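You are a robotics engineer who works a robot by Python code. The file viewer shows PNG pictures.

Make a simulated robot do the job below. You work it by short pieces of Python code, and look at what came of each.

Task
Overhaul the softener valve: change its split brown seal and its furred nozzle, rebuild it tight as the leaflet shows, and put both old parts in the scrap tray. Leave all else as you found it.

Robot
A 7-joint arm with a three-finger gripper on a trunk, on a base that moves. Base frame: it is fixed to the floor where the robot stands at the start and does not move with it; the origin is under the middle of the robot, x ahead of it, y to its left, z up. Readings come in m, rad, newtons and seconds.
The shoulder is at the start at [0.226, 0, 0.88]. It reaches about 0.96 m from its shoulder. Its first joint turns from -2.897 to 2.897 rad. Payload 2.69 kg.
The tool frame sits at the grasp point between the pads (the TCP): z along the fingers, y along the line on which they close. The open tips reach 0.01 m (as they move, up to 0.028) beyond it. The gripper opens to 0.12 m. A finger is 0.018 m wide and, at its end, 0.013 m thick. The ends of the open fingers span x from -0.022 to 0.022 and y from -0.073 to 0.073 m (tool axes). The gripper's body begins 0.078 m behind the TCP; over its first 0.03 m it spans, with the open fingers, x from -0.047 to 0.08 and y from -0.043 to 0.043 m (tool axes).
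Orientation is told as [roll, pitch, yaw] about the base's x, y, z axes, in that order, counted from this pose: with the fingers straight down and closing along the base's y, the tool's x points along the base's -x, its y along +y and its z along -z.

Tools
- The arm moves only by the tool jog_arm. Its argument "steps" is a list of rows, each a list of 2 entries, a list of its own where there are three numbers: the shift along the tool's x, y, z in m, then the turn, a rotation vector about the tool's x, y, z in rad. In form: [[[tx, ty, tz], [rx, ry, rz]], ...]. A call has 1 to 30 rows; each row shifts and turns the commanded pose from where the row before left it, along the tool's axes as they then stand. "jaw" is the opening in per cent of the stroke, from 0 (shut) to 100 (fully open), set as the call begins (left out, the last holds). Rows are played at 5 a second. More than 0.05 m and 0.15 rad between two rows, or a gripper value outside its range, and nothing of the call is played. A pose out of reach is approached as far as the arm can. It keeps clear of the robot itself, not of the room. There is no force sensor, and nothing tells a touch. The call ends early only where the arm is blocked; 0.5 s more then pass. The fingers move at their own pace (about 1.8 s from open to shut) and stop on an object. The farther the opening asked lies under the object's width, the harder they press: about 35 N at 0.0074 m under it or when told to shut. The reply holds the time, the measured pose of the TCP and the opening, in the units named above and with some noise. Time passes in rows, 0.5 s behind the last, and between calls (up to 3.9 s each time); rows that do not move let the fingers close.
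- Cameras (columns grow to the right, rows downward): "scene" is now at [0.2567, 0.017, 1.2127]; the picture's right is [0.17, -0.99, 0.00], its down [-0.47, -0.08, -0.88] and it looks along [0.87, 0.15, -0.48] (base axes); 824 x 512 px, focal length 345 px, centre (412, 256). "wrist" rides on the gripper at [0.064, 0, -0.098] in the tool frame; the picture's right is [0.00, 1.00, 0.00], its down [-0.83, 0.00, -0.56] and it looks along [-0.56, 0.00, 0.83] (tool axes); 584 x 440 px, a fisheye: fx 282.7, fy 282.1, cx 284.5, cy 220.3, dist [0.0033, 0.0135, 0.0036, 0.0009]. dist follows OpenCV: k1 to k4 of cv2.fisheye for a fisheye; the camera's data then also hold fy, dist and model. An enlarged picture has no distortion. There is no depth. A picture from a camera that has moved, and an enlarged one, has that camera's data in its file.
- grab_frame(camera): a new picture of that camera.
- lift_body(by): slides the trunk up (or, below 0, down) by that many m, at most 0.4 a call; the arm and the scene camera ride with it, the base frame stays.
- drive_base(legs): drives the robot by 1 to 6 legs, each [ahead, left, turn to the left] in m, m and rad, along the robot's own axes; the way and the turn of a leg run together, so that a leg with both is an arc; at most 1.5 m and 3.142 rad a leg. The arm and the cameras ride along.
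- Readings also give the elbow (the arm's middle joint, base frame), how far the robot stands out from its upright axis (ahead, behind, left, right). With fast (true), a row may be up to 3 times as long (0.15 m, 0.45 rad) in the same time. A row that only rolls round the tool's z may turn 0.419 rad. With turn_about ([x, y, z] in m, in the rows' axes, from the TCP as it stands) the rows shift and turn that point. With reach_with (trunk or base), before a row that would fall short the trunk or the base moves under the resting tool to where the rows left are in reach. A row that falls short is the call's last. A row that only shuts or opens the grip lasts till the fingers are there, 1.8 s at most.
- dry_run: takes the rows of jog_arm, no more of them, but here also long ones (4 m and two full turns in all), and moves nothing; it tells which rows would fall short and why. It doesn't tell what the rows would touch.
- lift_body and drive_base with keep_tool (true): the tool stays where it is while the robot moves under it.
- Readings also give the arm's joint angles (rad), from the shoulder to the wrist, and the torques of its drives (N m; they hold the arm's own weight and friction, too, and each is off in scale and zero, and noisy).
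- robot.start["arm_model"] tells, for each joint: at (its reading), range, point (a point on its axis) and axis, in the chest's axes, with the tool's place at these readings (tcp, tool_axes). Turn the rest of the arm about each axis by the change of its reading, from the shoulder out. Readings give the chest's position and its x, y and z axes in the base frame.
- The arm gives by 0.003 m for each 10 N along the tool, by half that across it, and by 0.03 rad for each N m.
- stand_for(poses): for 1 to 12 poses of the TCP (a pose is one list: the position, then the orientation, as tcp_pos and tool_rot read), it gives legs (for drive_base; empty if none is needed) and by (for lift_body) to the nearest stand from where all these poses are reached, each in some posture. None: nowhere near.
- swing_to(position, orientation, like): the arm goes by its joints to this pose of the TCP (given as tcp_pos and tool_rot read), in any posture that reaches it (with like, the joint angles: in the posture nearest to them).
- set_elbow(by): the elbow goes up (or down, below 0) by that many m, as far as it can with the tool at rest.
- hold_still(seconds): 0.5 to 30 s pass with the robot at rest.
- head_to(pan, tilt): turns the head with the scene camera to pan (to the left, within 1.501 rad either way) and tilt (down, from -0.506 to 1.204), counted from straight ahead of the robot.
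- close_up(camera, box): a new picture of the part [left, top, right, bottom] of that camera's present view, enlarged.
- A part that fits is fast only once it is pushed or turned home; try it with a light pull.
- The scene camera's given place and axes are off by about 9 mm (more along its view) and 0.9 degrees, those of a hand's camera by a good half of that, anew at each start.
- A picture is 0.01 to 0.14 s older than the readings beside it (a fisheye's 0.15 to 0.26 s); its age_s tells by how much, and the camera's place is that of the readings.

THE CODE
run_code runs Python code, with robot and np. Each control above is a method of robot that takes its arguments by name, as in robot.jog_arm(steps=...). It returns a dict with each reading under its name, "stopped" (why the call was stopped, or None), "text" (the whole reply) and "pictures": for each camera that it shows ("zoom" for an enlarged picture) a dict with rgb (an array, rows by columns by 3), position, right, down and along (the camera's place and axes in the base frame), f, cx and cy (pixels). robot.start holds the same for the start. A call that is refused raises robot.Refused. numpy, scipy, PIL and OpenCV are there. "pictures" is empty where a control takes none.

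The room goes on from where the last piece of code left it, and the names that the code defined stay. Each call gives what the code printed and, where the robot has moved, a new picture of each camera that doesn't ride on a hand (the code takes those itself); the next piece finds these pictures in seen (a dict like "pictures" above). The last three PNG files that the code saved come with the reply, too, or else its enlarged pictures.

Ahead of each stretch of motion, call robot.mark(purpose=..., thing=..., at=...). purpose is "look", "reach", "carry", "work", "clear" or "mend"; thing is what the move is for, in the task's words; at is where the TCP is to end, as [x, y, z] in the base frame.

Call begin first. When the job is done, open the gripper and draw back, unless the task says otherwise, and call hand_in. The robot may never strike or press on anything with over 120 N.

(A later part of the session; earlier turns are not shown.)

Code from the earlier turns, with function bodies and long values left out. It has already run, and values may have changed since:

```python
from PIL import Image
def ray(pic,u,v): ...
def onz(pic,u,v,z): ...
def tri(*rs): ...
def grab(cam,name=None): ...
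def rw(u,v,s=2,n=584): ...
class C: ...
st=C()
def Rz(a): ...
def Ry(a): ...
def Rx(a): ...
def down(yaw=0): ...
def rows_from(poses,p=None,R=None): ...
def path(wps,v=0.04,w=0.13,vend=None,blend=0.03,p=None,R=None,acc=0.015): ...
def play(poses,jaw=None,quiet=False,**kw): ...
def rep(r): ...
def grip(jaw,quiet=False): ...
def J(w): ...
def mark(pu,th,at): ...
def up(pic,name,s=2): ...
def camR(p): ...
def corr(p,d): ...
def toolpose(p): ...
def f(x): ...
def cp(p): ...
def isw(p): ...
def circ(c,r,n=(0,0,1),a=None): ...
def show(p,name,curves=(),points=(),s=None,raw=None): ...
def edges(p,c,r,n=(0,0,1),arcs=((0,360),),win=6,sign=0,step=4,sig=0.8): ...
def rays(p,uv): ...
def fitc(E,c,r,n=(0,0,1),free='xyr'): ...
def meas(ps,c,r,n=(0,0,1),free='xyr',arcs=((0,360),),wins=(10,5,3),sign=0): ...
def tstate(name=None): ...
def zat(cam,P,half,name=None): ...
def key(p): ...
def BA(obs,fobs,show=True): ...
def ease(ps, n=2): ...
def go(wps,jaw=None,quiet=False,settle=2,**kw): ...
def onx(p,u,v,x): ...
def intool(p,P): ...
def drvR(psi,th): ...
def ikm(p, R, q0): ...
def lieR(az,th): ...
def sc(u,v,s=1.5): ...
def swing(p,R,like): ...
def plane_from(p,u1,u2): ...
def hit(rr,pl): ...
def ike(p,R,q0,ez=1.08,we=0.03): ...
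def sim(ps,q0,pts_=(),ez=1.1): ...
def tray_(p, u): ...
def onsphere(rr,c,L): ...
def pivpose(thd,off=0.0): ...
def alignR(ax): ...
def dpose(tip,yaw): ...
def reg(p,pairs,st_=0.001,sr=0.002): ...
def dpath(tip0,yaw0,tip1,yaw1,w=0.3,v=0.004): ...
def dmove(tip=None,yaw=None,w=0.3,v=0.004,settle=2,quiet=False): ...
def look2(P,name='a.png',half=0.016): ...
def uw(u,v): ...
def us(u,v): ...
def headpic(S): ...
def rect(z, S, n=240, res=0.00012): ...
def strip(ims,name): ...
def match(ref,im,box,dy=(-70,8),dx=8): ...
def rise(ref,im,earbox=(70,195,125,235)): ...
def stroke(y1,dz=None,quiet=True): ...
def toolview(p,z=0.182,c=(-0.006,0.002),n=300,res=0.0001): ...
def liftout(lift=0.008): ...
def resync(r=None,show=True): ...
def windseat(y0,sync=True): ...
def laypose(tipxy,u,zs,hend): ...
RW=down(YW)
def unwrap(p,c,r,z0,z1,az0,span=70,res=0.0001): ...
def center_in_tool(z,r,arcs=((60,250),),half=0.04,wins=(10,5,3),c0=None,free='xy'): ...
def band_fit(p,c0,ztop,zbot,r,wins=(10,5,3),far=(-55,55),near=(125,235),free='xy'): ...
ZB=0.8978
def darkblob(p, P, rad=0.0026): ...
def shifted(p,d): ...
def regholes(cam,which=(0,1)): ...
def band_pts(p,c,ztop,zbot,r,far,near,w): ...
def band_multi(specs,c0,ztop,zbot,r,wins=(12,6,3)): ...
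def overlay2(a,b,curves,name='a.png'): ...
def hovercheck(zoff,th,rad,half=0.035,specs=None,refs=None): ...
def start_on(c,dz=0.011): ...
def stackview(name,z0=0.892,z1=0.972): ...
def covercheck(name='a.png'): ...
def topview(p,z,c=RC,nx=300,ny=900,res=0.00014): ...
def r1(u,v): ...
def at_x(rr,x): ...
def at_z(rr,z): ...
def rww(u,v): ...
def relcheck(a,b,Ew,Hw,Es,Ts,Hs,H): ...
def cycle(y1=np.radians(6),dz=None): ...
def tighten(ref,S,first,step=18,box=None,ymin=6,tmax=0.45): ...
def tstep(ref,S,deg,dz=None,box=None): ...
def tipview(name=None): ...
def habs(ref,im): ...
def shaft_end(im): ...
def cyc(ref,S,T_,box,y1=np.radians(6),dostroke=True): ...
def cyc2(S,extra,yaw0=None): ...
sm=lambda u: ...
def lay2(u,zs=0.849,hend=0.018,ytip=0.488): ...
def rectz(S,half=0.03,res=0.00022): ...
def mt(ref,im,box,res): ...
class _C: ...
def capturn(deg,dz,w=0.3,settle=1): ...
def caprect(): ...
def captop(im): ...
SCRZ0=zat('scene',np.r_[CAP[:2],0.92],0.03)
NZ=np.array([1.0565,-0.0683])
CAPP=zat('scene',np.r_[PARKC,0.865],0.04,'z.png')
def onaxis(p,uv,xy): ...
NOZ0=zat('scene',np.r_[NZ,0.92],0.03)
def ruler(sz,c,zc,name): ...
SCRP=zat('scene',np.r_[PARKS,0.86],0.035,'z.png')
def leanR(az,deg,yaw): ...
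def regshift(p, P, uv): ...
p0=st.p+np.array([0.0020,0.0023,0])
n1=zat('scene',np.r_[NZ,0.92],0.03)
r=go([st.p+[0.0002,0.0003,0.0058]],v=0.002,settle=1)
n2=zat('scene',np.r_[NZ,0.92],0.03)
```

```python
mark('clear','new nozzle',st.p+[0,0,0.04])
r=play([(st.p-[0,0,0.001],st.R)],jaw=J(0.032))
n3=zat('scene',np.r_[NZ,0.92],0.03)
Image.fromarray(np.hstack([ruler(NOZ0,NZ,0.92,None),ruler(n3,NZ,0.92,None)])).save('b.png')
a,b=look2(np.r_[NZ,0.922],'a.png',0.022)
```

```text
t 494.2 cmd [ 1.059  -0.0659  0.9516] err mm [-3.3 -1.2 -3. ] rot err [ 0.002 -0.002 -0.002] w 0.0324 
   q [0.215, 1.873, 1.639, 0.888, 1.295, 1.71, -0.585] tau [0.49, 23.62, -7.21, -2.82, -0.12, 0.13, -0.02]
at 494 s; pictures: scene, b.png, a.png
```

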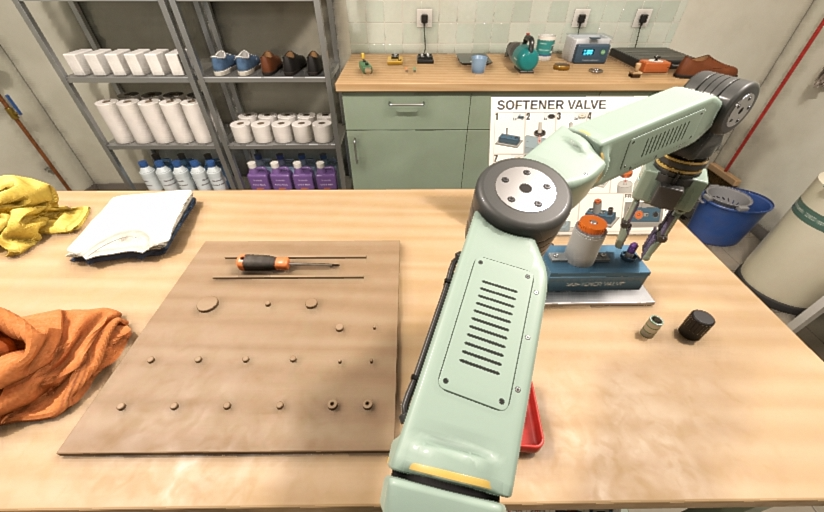

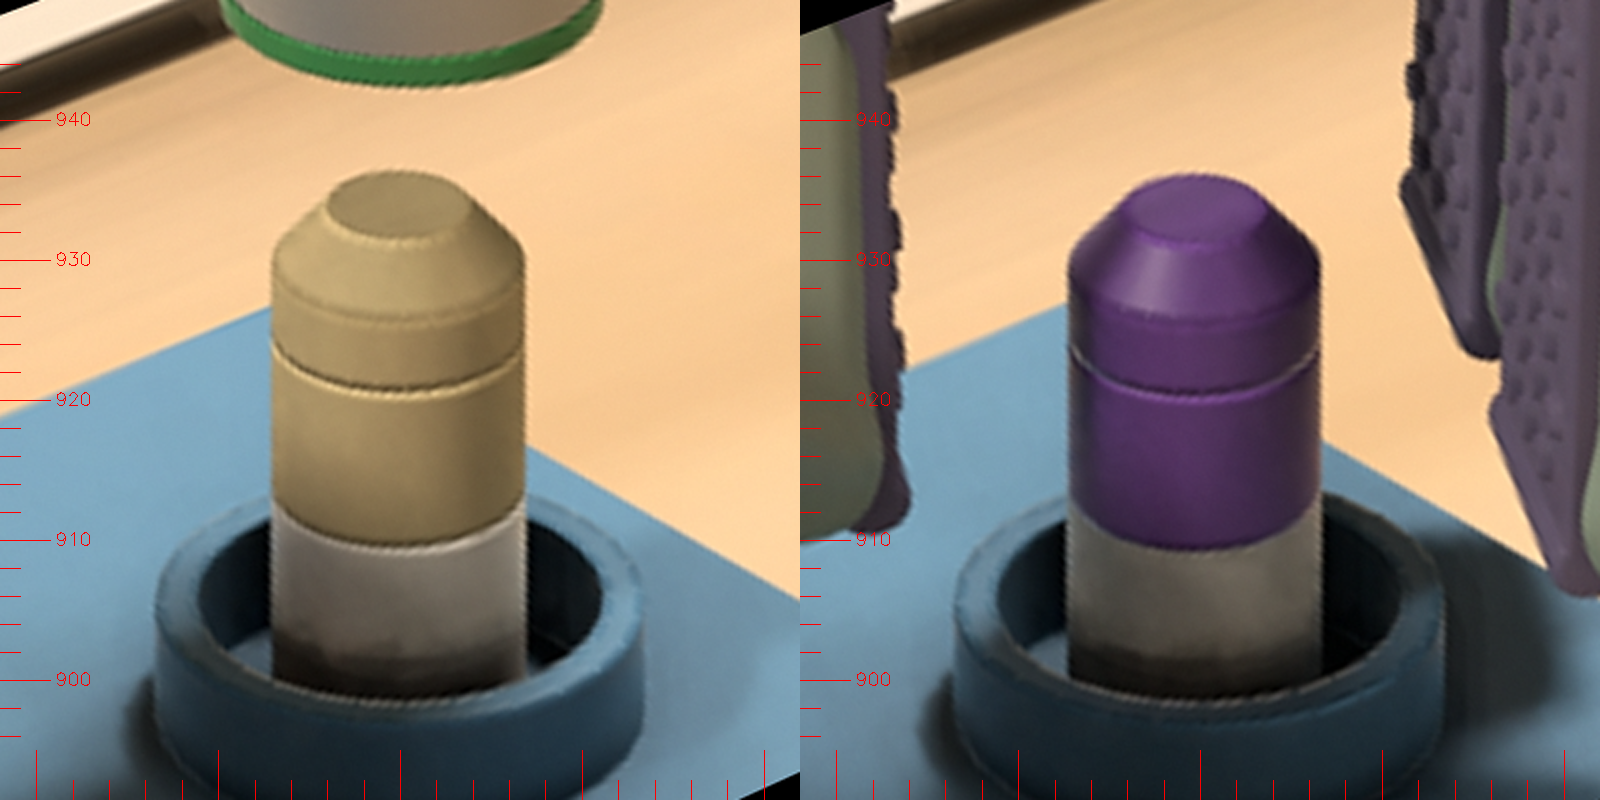

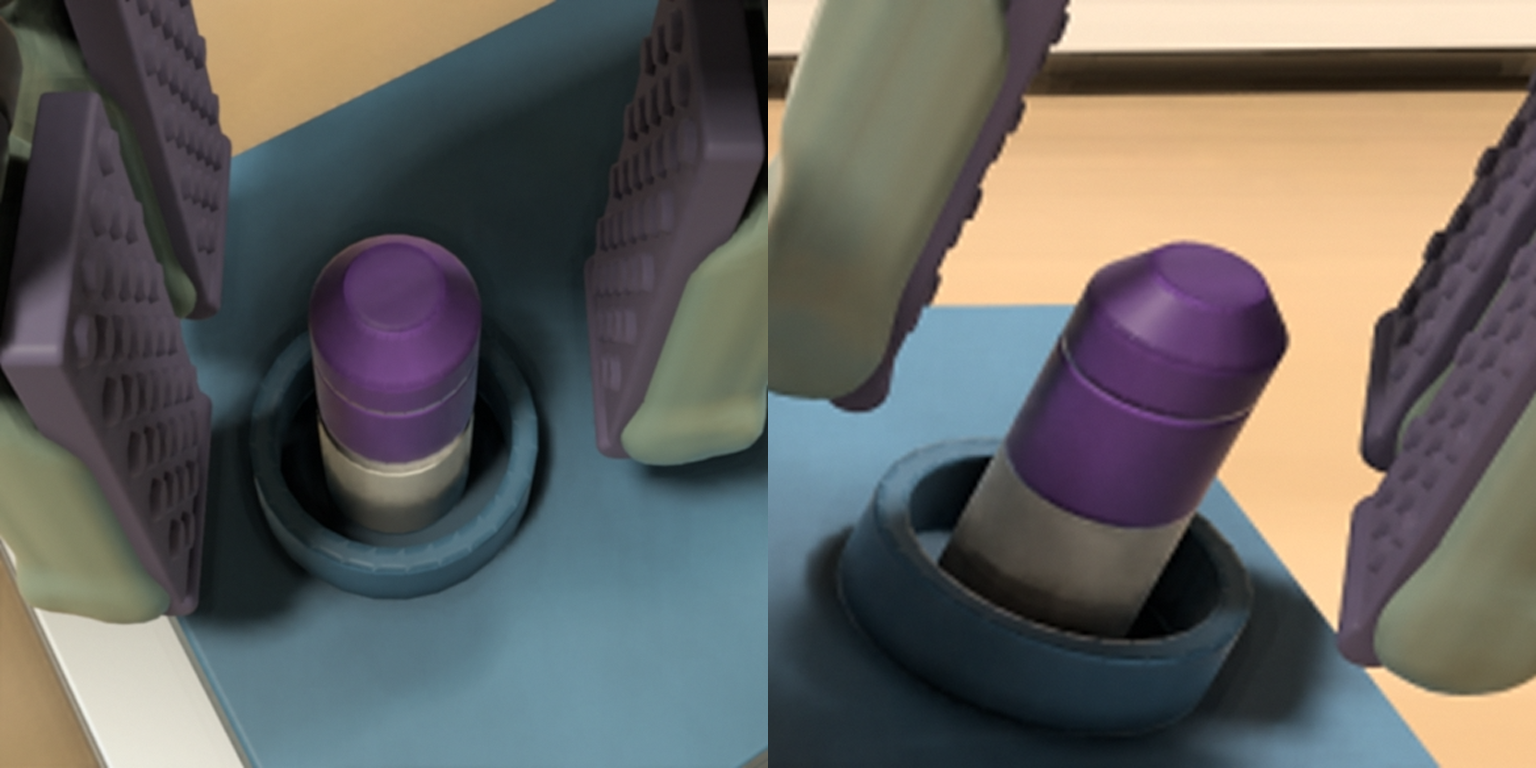

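```python
SP=onz(cp(SCRP),476,165,0.8758);print(SP)
st.p=st.p+np.array([-0.0025,-0.001,-0.003])
tg=np.r_[SP[:2],0.913]
mark('reach','screen',np.r_[SP[:2],0.8855])
r=go([st.p+[0,0,0.036],np.array([0.985,-0.066,0.985]),np.r_[SP[:2],0.955],tg],v=0.04,blend=[0.018,0.04,0.03],acc=0.01,jaw=J(0.036))
a,b=look2(SP-[0,0,0.01],'a.png',0.025);tstate()
n4=zat('scene',np.r_[NZ,0.92],0.03);ruler(n4,NZ,0.92,'b.png');
```

```text
[ 0.9253 -0.0644  0.8758]
t 496.8 cmd [ 0.9253 -0.0644  0.913 ] err mm [-2.   1.1  1.7] rot err [ 0.002 -0.002 -0.002] w 0.0364 
   q [0.04, 1.897, 1.59, 1.497, 1.244, 1.578, -1.009] tau [-0.17, 19.66, -9.94, -2.7, -0.13, -0.04, -0.07]
cam-tool [ 0.9253 -0.0631  0.9125] err mm [-0.08  1.22 -0.5 ] rot err mrad [ 0.9 -2.3 -4.1]
at 497 s; pictures: scene, a.png, b.png
```

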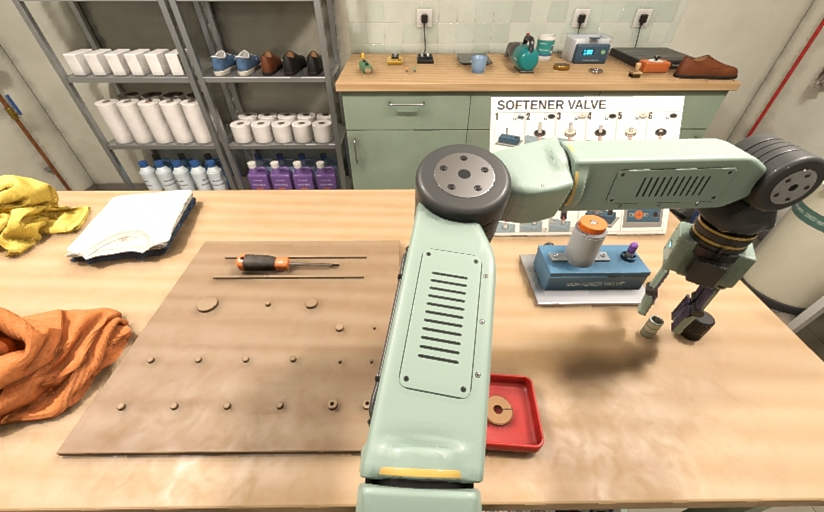

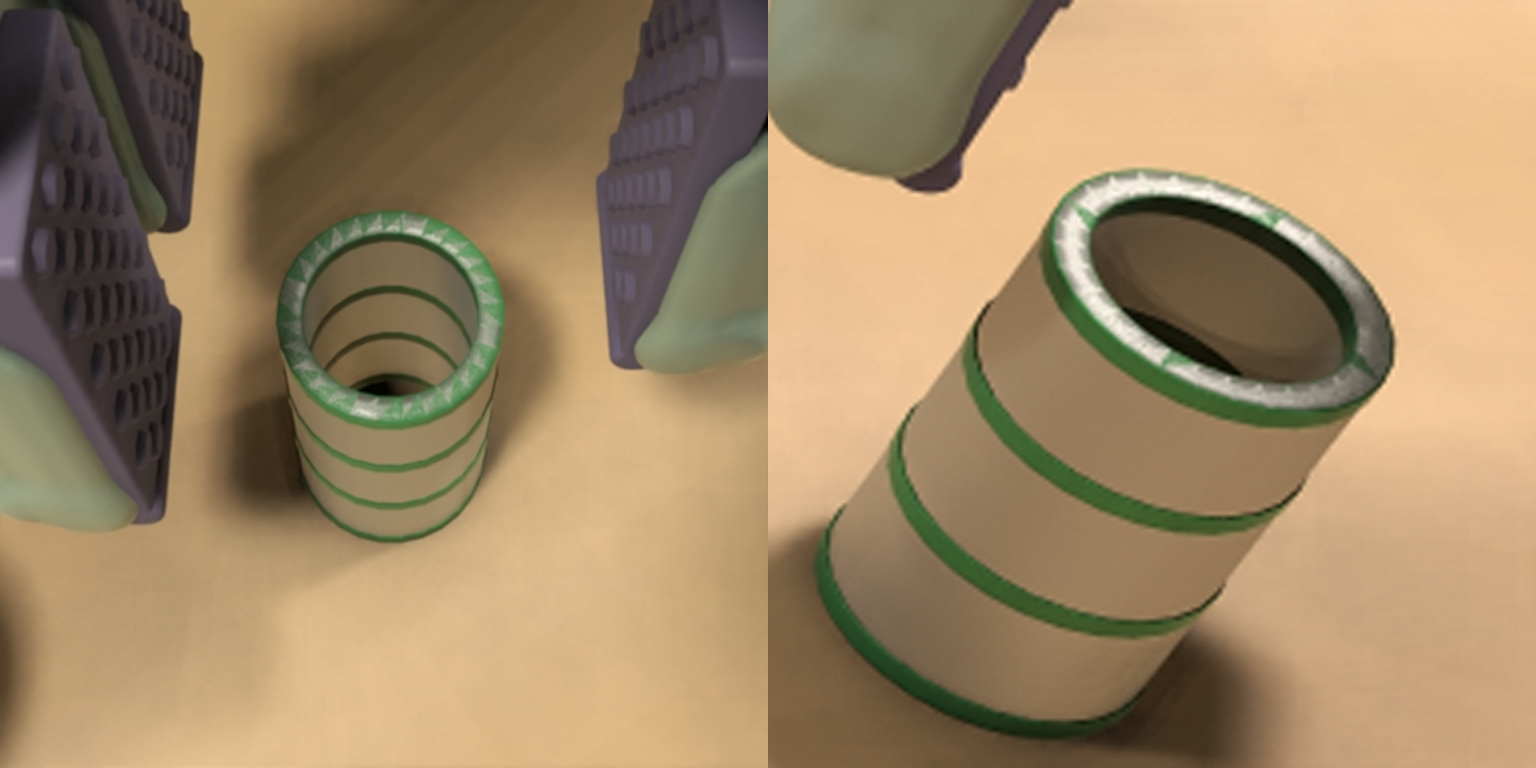

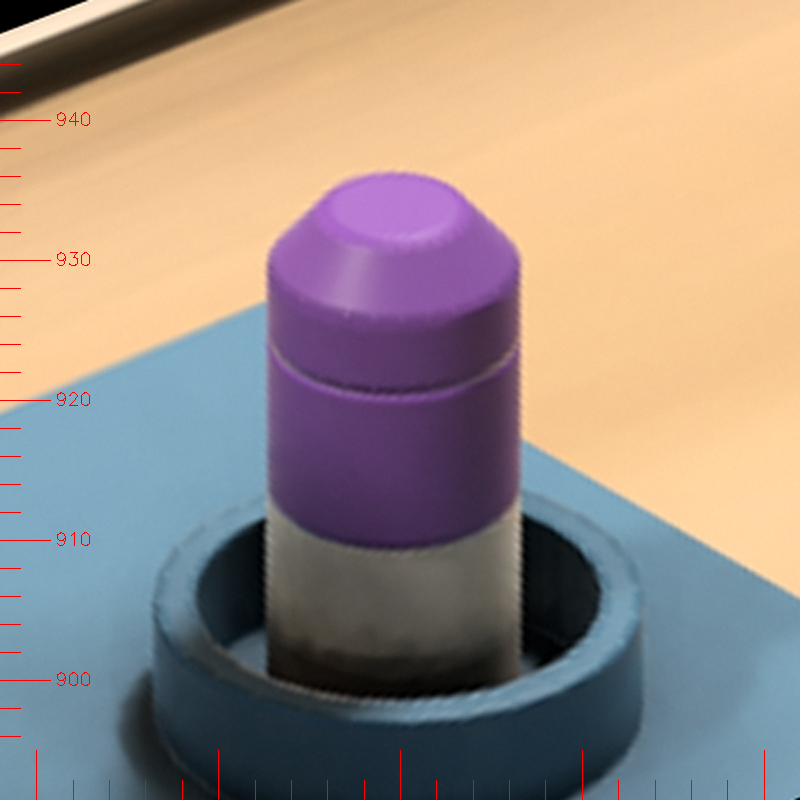

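```python
P1,e=tri(ray(cp(a),*uw(391,315)),ray(cp(b),*us(1223,290)));print(P1,e)
ct=intool(a,onz(cp(a),*uw(391,315),0.8758));print(ct)
d=st.R@np.array([ct[0]+0.0003,ct[1]-0.0003,0]);print(d)
st.p=np.r_[SP[:2]-d[:2],0.8758+ct[2]];print(st.p)
tg=np.r_[SP[:2],0.8855]
go([tg+[0,0,0.017],tg],v=0.012,blend=0.006,settle=1,jaw=J(0.031))
r=grip(J(0.0145))
a,b=look2(SP-[0,0,0.01],'a.png',0.025);tstate()
```

```text
[ 0.9254 -0.0641  0.8761] [0.0003 0.0003]
[0.0004 0.0006 0.0367]
[ 0.0005 -0.0006  0.    ]
[ 0.9249 -0.0638  0.9125]
t 497.8 cmd [ 0.9253 -0.0644  0.8855] err mm [ 0.3  0.7 -0.4] rot err [ 0.003 -0.002 -0.002] w 0.0314 
   q [0.042, 1.862, 1.623, 1.513, 1.276, 1.539, -1.018] tau [-0.12, 19.34, -9.78, -2.65, -0.03, -0.03, -0.06]
t 498.9 cmd [ 0.9253 -0.0644  0.8855] err mm [ 0.2  0.7 -0.3] rot err [ 0.002 -0.002 -0.002] w 0.0194 
   q [0.042, 1.862, 1.623, 1.513, 1.278, 1.539, -1.018] tau [0.28, 19.15, -10.08, -3.01, -0.09, 0.05, -0.03]
cam-tool [ 0.9259 -0.0633  0.8856] err mm [0.6  1.02 0.13] rot err mrad [ 2.9 -1.1 -4.1]
at 499 s; pictures: scene, a.png
```

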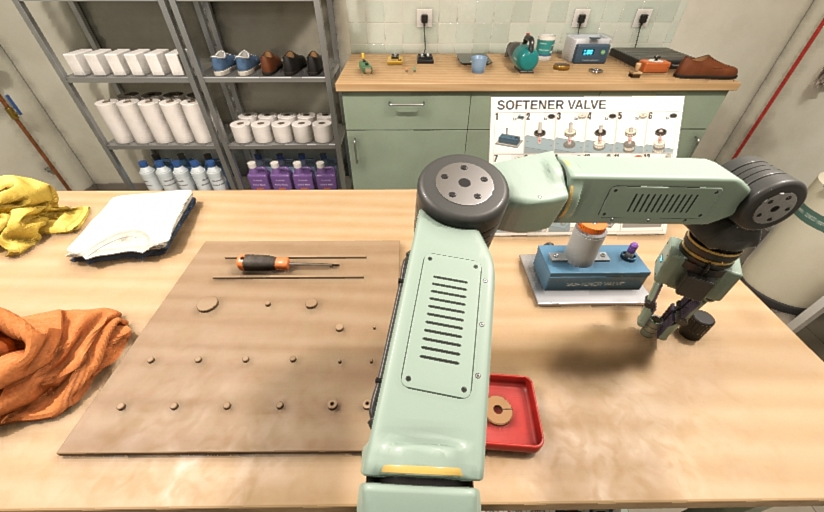

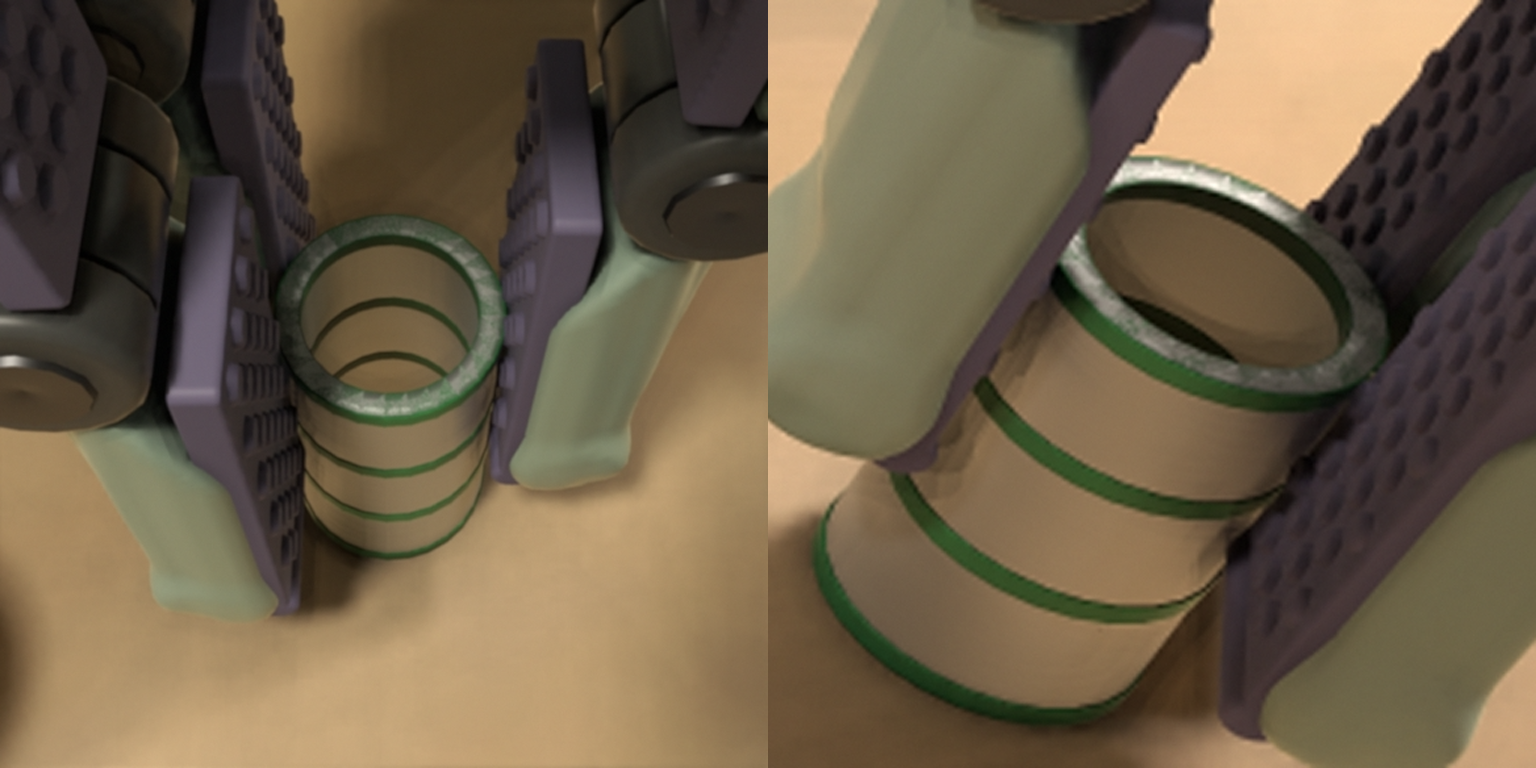

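```python
ST_=intool(a,onz(cp(a),*uw(391,316),0.8758));print(ST_)
tg=np.r_[NZ,0.9375+0.038]-RW@ST_+[0,0,0.0];print(tg)
mark('carry','screen',np.r_[NZ,0.9455])
r=go([st.p+[0,0,0.075],np.array([0.99,-0.067,1.003]),tg+[0,0,0.018],tg],v=0.04,blend=[0.04,0.04,0.013],acc=0.01)
a,b=look2(np.r_[NZ,0.935],'a.png',0.03);tstate()
```

```text
[0.     0.0007 0.0098]
[ 1.0568 -0.0677  0.9853]
t 501.2 cmd [ 1.0568 -0.0677  0.9853] err mm [-1.4 -0.3  1.8] rot err [ 0.002 -0.002 -0.002] w 0.0194 
   q [0.257, 1.918, 1.632, 0.796, 1.281, 1.772, -0.546] tau [0.45, 23.21, -7.02, -2.79, -0.12, 0.03, 0.0]
cam-tool [ 1.0564 -0.0685  0.9868] err mm [-0.45 -0.8   1.51] rot err mrad [ 2.8 -1.  -1.7]
at 501 s; pictures: scene, a.png
```

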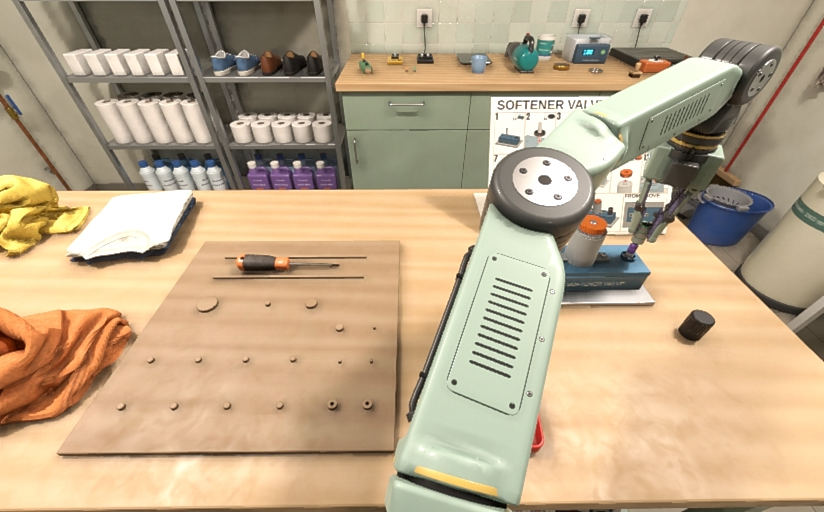

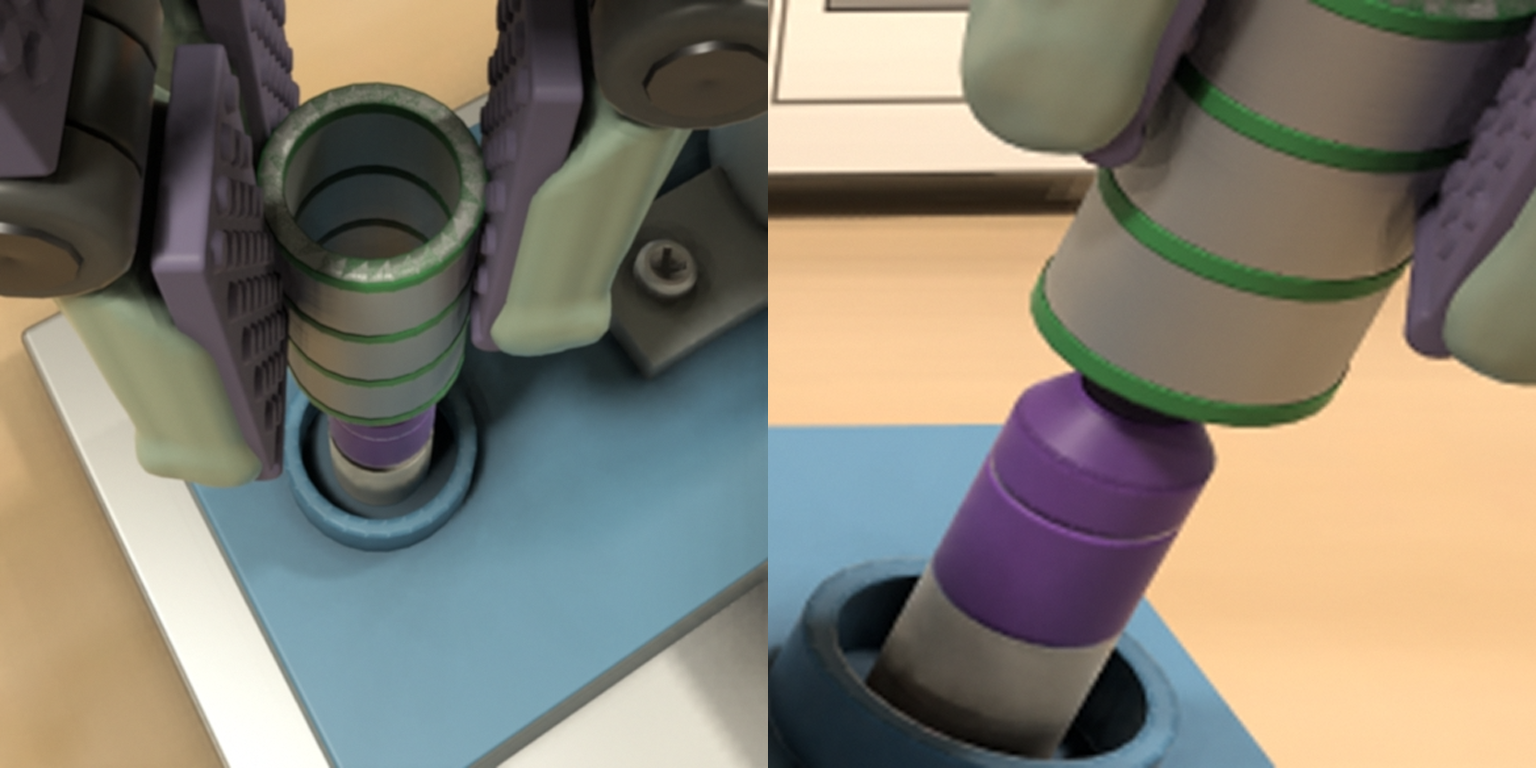

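```python
def nearpt(p,c,r):
    v=cp(p)['position'][:2]-np.array(c[:2]);v/=np.linalg.norm(v);return np.array(c)+np.r_[v*r,0]
def regcollar(a,uv):  # uv: near edge of the collar's inner top rim in the left picture
    return regshift(a,nearpt(a,np.r_[NZ,0.9058],0.011),uw(*uv))
a2,ea=regcollar(a,(381.5,519));print(ea)
Stop=onz(cp(a2),*uw(372,182),toolpose(a2)[0][2]-ST_[2]);print('top',(Stop[:2]-NZ)*1e3,Stop[2])
c,e=band_multi([(a2,None,(130,230)),(b,None,(110,250))],Stop,Stop[2],Stop[2]-0.038,0.0105);print((c[:2]-NZ)*1e3,c[2],e)
overlay2(a2,b,[circ(c,0.0105),circ(c-[0,0,0.038],0.0105),circ(np.r_[NZ,0.9058],0.011),circ(np.r_[NZ,0.914],0.007),circ(np.r_[NZ,ZB],0.0135)])
```

```text
[-0.0002  0.0006  0.0001]
top [-0.7527 -0.2087] 0.977129616205307
[-1.3611  0.4883] 0.9784562836034701 0.05157917035431524
at 501 s; pictures: a.png
```

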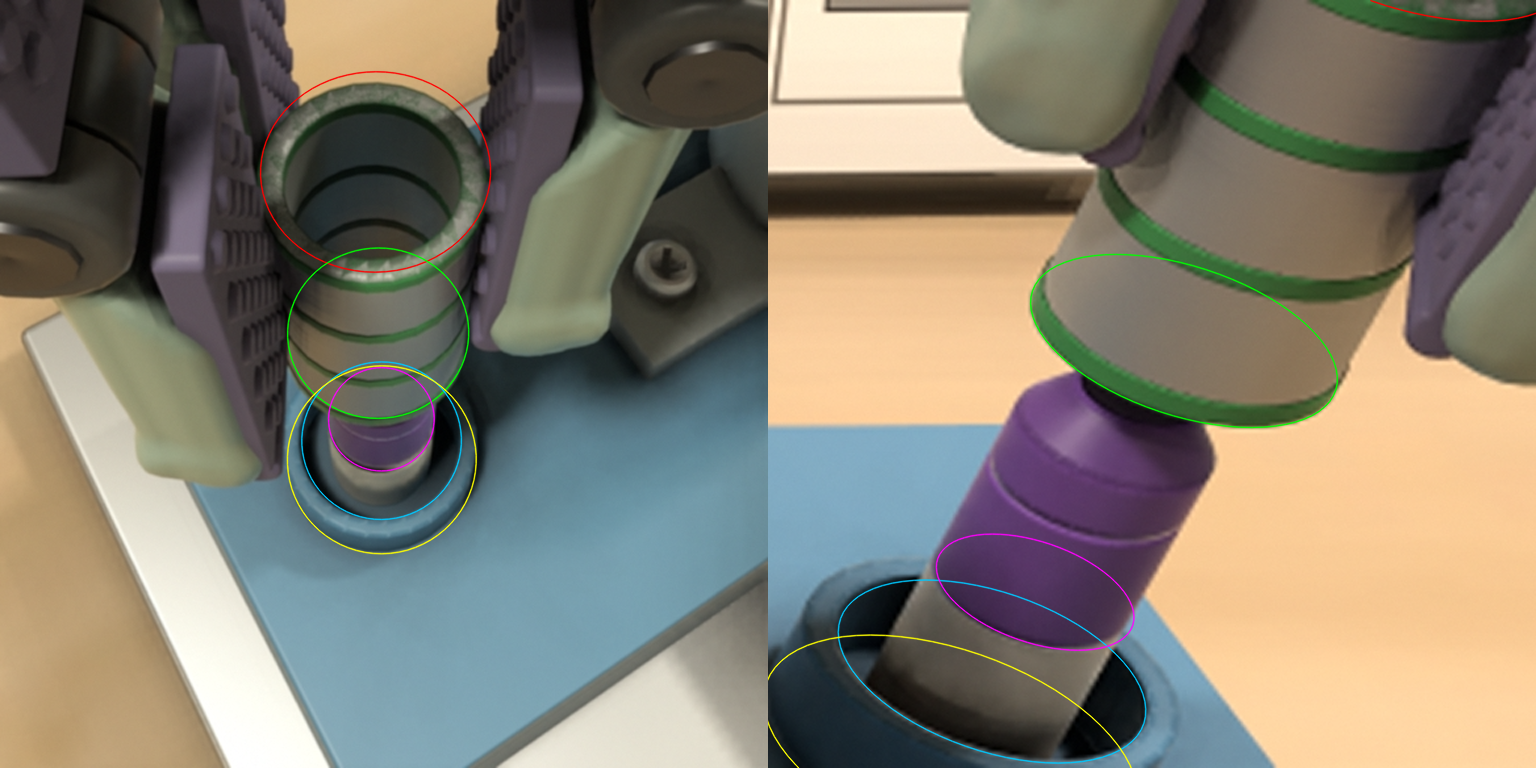

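```python
p0=st.p+np.array([0.0005,0.0001,0])
r=go([p0-[0,0,0.002],p0-[0,0,0.0305]],v=0.007,blend=0.002,settle=2)
a,b=look2(np.r_[NZ,0.915],'a.png',0.024);tstate()
n5=zat('scene',np.r_[NZ,0.92],0.03);ruler(n5,NZ,0.92,'b.png');
```

```text
t 502.7 cmd [ 1.0573 -0.0676  0.9548] err mm [-1.1 -0.3  0.1] rot err [ 0.002 -0.002 -0.002] w 0.0194 
   q [0.229, 1.88, 1.641, 0.859, 1.293, 1.721, -0.572] tau [0.12, 23.71, -6.82, -2.43, -0.07, 0.07, -0.06]
cam-tool [ 1.0577 -0.0677  0.9557] err mm [ 0.36 -0.09  0.9 ] rot err mrad [ 2.  -0.5 -3.3]
at 503 s; pictures: scene, a.png, b.png
```

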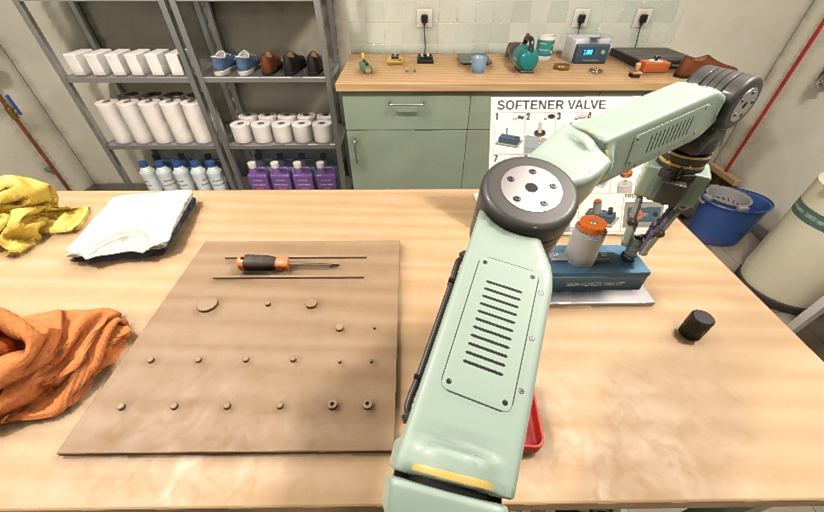

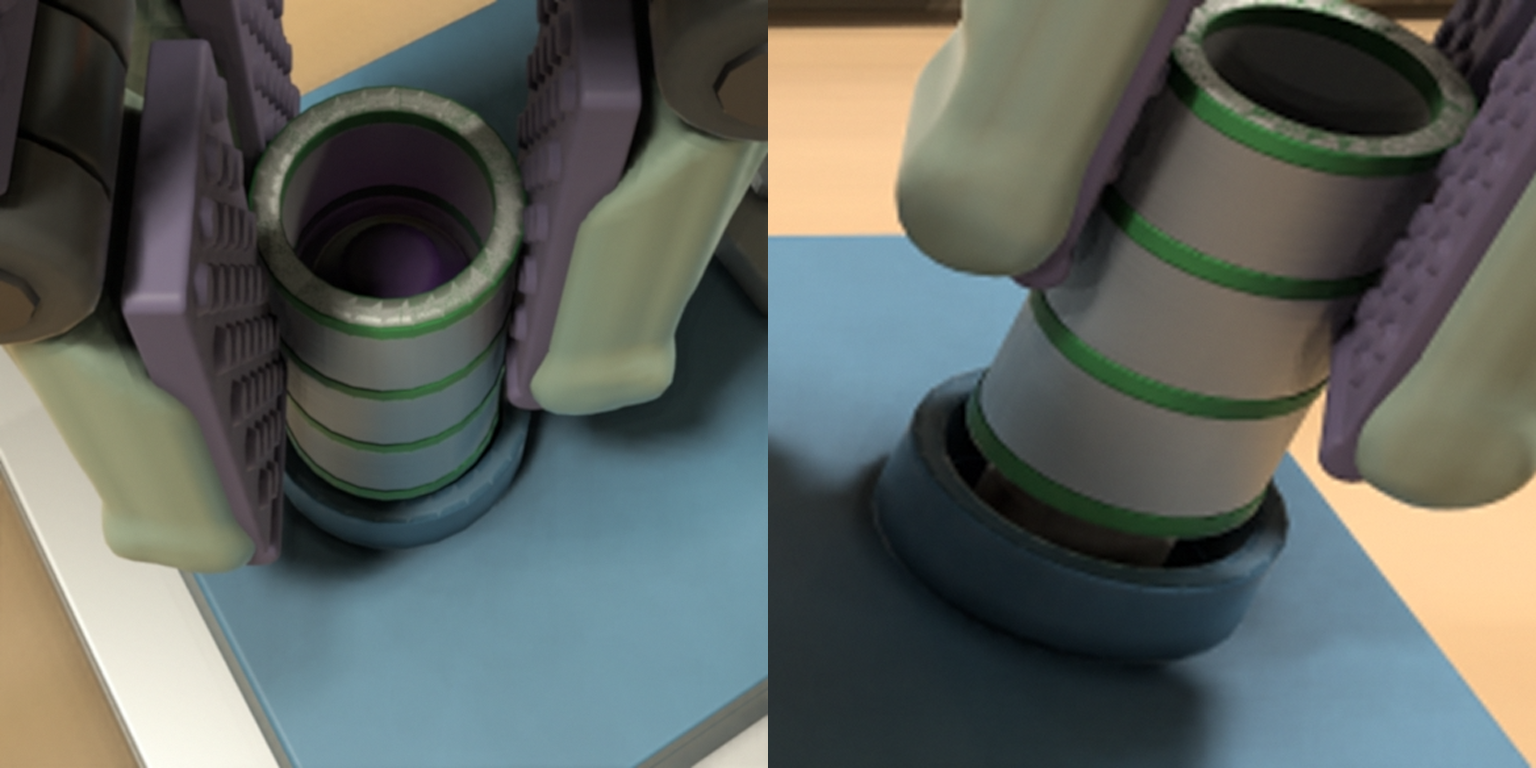

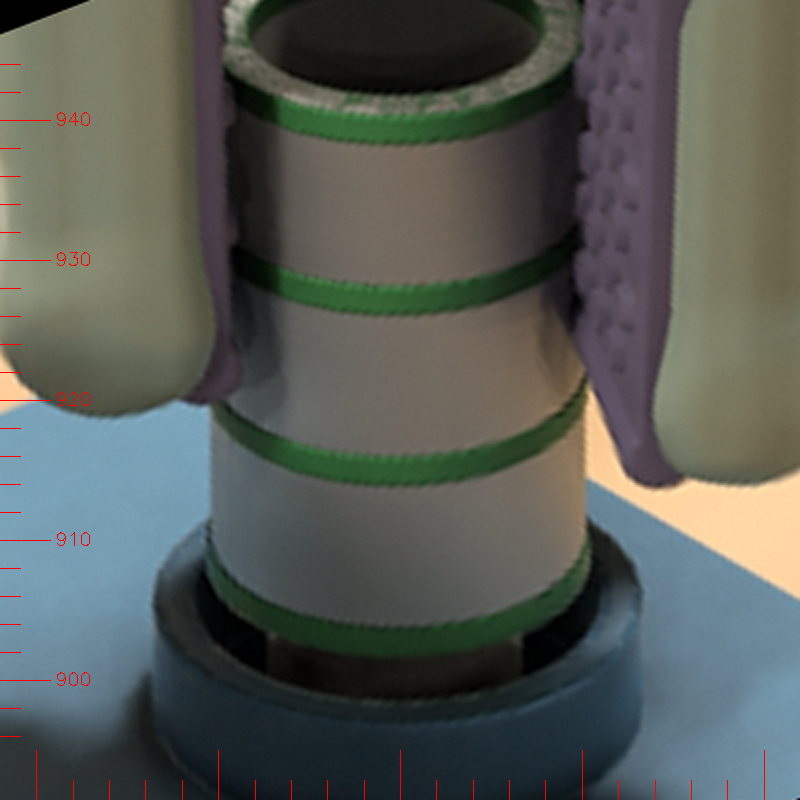

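```python
r=go([st.p-[0,0,0.0135]],v=0.003,settle=1)
a,b=look2(np.r_[NZ,0.915],'a.png',0.024);tstate()
n5=zat('scene',np.r_[NZ,0.92],0.03);Image.fromarray(np.hstack([ruler(SCRZ0,NZ,0.92,None),ruler(n5,NZ,0.92,None)])).save('b.png')
```

```text
t 504.0 cmd [ 1.0573 -0.0676  0.9413] err mm [-0.  -0.5  3.9] rot err [-0.001 -0.003 -0.002] w 0.0194 
   q [0.216, 1.868, 1.644, 0.885, 1.297, 1.702, -0.583] tau [0.16, 20.56, -5.94, -2.08, -0.11, 0.2, -0.03]
cam-tool [ 1.0575 -0.0676  0.9448] err mm [ 0.21 -0.01  3.44] rot err mrad [-0.6 -3.8 -4. ]
at 504 s; pictures: scene, a.png, b.png
```

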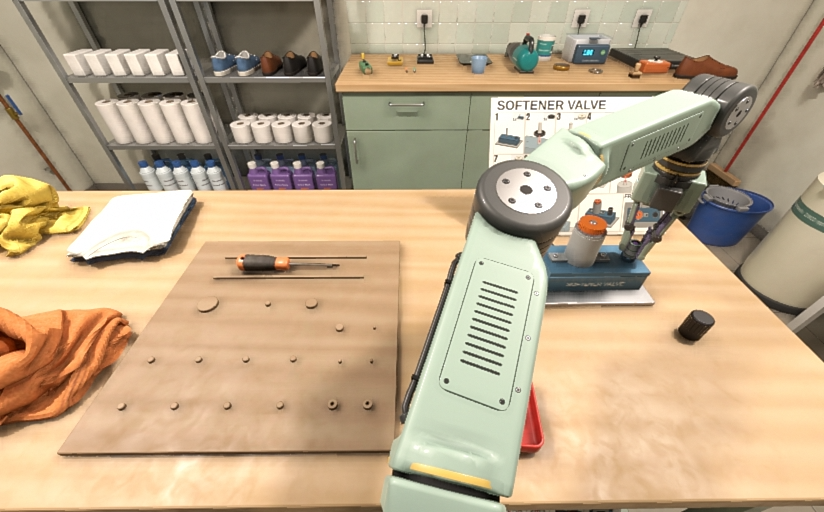

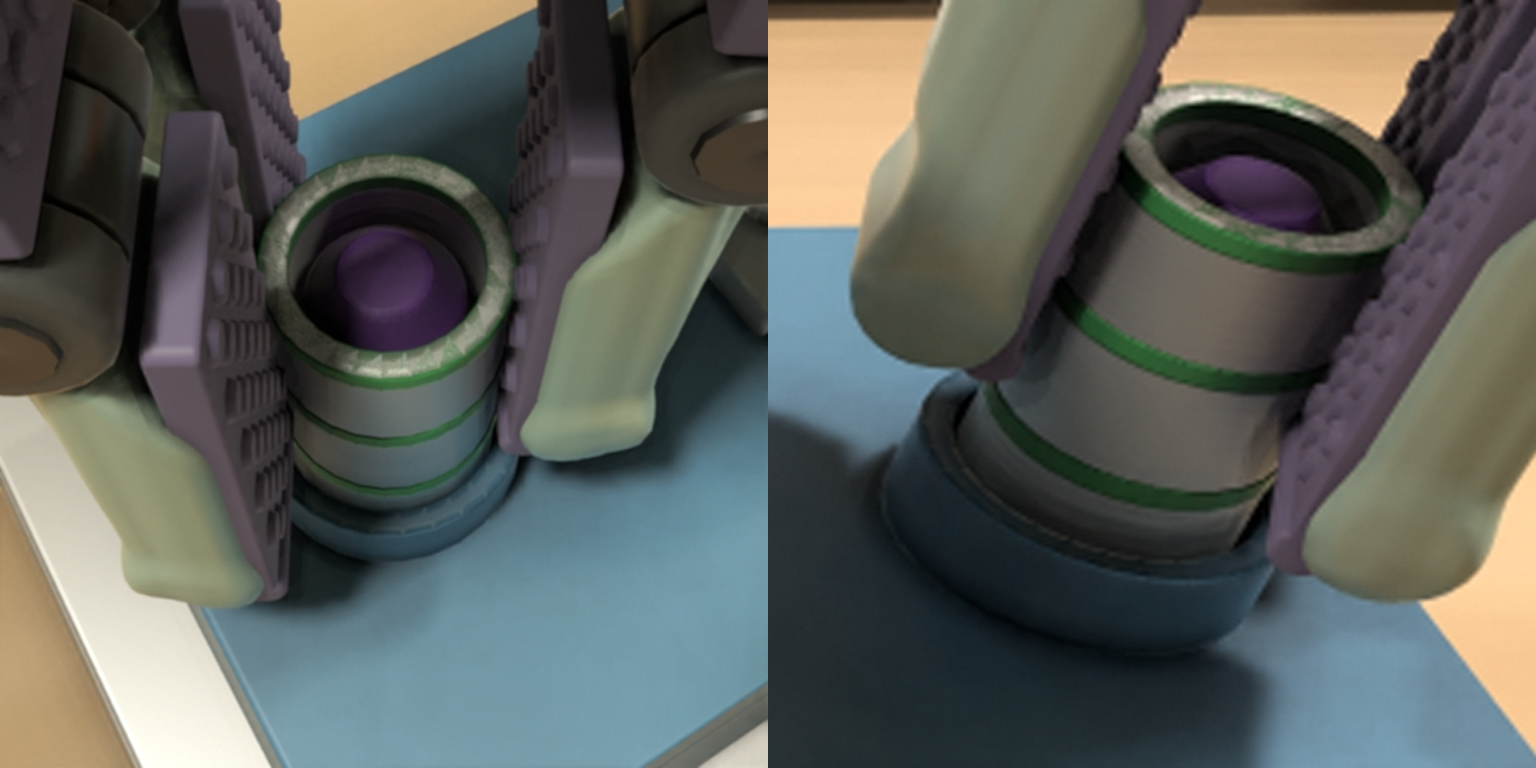

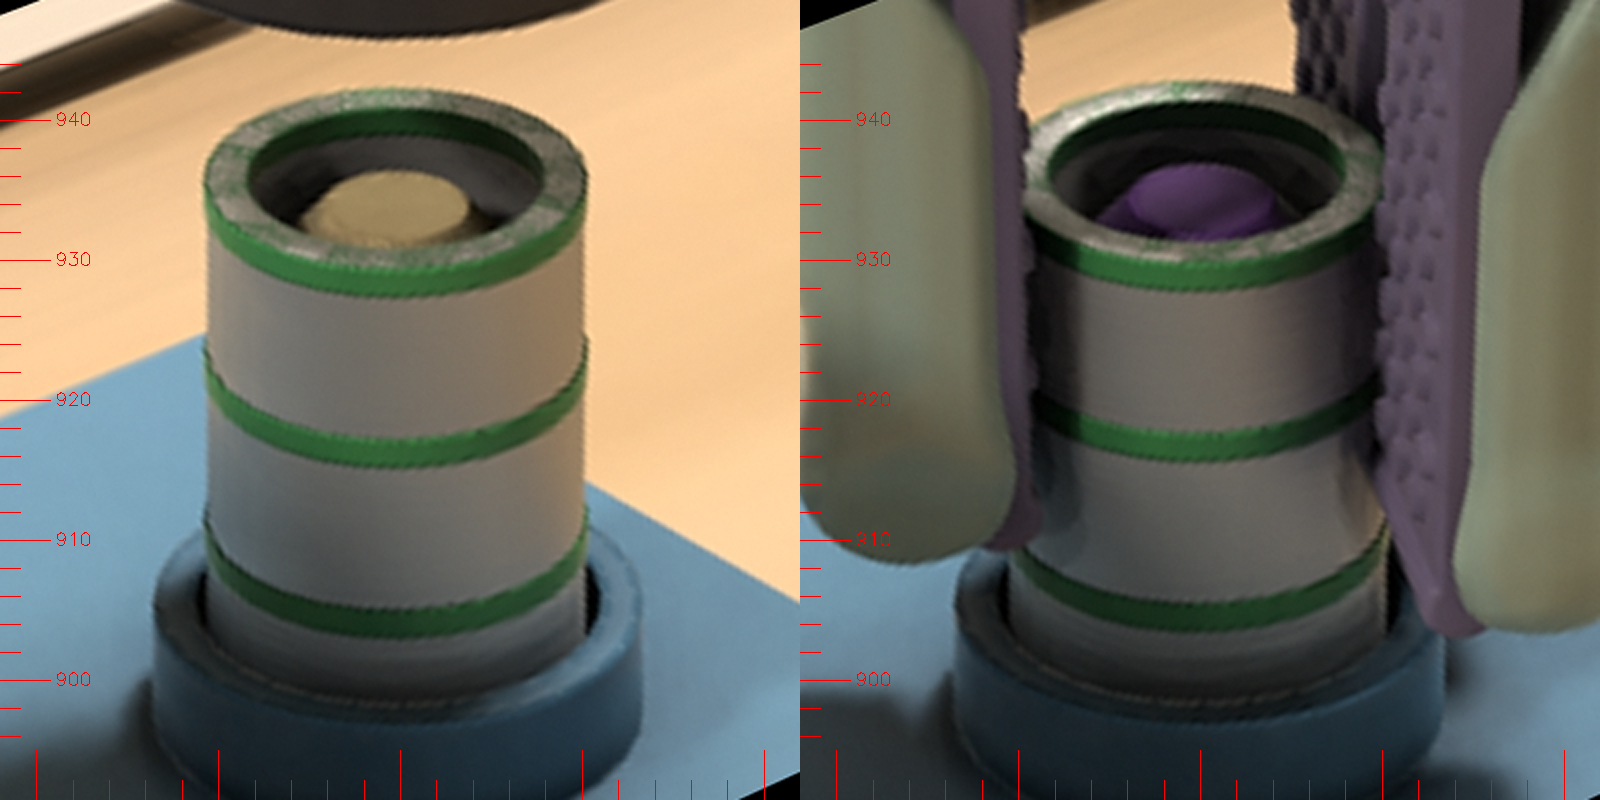

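```python
CP=onz(cp(CAPP),485,150,0.884);print(CP)
mark('clear','screen',st.p+[0,0,0.04])
r=play([(st.p+[0,0,0.002],st.R)],jaw=J(0.034))
n6=zat('scene',np.r_[NZ,0.92],0.03)
st.p=st.p+np.array([0,-0.0002,0.0005])
R255=down(np.radians(255));tg=np.r_[CP[:2],0.922]
ps=ease(path([(st.p+[0,0,0.04],RW),(np.array([0.985,-0.11,0.985]),down(np.radians(205))),(np.r_[CP[:2],0.96],R255),(tg,R255)],v=0.04,w=0.3,blend=[0.018,0.04,0.025],acc=0.01),2)
print(len(ps),robot.dry_run(steps=rows_from(ps))['text'][:200])
mark('reach','black cap',np.r_[CP[:2],0.889])
r=play(ps,jaw=J(0.048),fast=True)
a,b=look2(CP-[0,0,0.01],'a.png',0.035);tstate()
n6=zat('scene',np.r_[NZ,0.92],0.03);Image.fromarray(np.hstack([ruler(SCRZ0,NZ,0.92,None),ruler(n6,NZ,0.92,None)])).save('b.png')
```

```text
[ 0.9257 -0.1392  0.884 ]
t 504.8 cmd [ 1.0573 -0.0676  0.9433] err mm [-0.6 -0.   1.6] rot err [-0.001 -0.003 -0.002] w 0.0344 
   q [0.215, 1.866, 1.644, 0.892, 1.297, 1.7, -0.586] tau [0.32, 23.84, -7.29, -2.94, -0.04, 0.12, -0.01]
14 every row is in reach
t 507.7 cmd [ 0.9257 -0.1392  0.922 ] err mm [-0.1 -0.4  0.5] rot err [ 0.008  0.004 -0.002] w 0.0482 
   q [0.298, 1.965, 1.772, 1.189, 1.131, 1.552, -2.749] tau [0.02, 21.12, -8.35, -4.38, -0.08, 0.06, -0.03]
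cam-tool [ 0.9259 -0.1383  0.9211] err mm [ 0.16  0.87 -0.88] rot err mrad [ 6.7  1.4 -1.9]
at 508 s; pictures: scene, a.png, b.png
```

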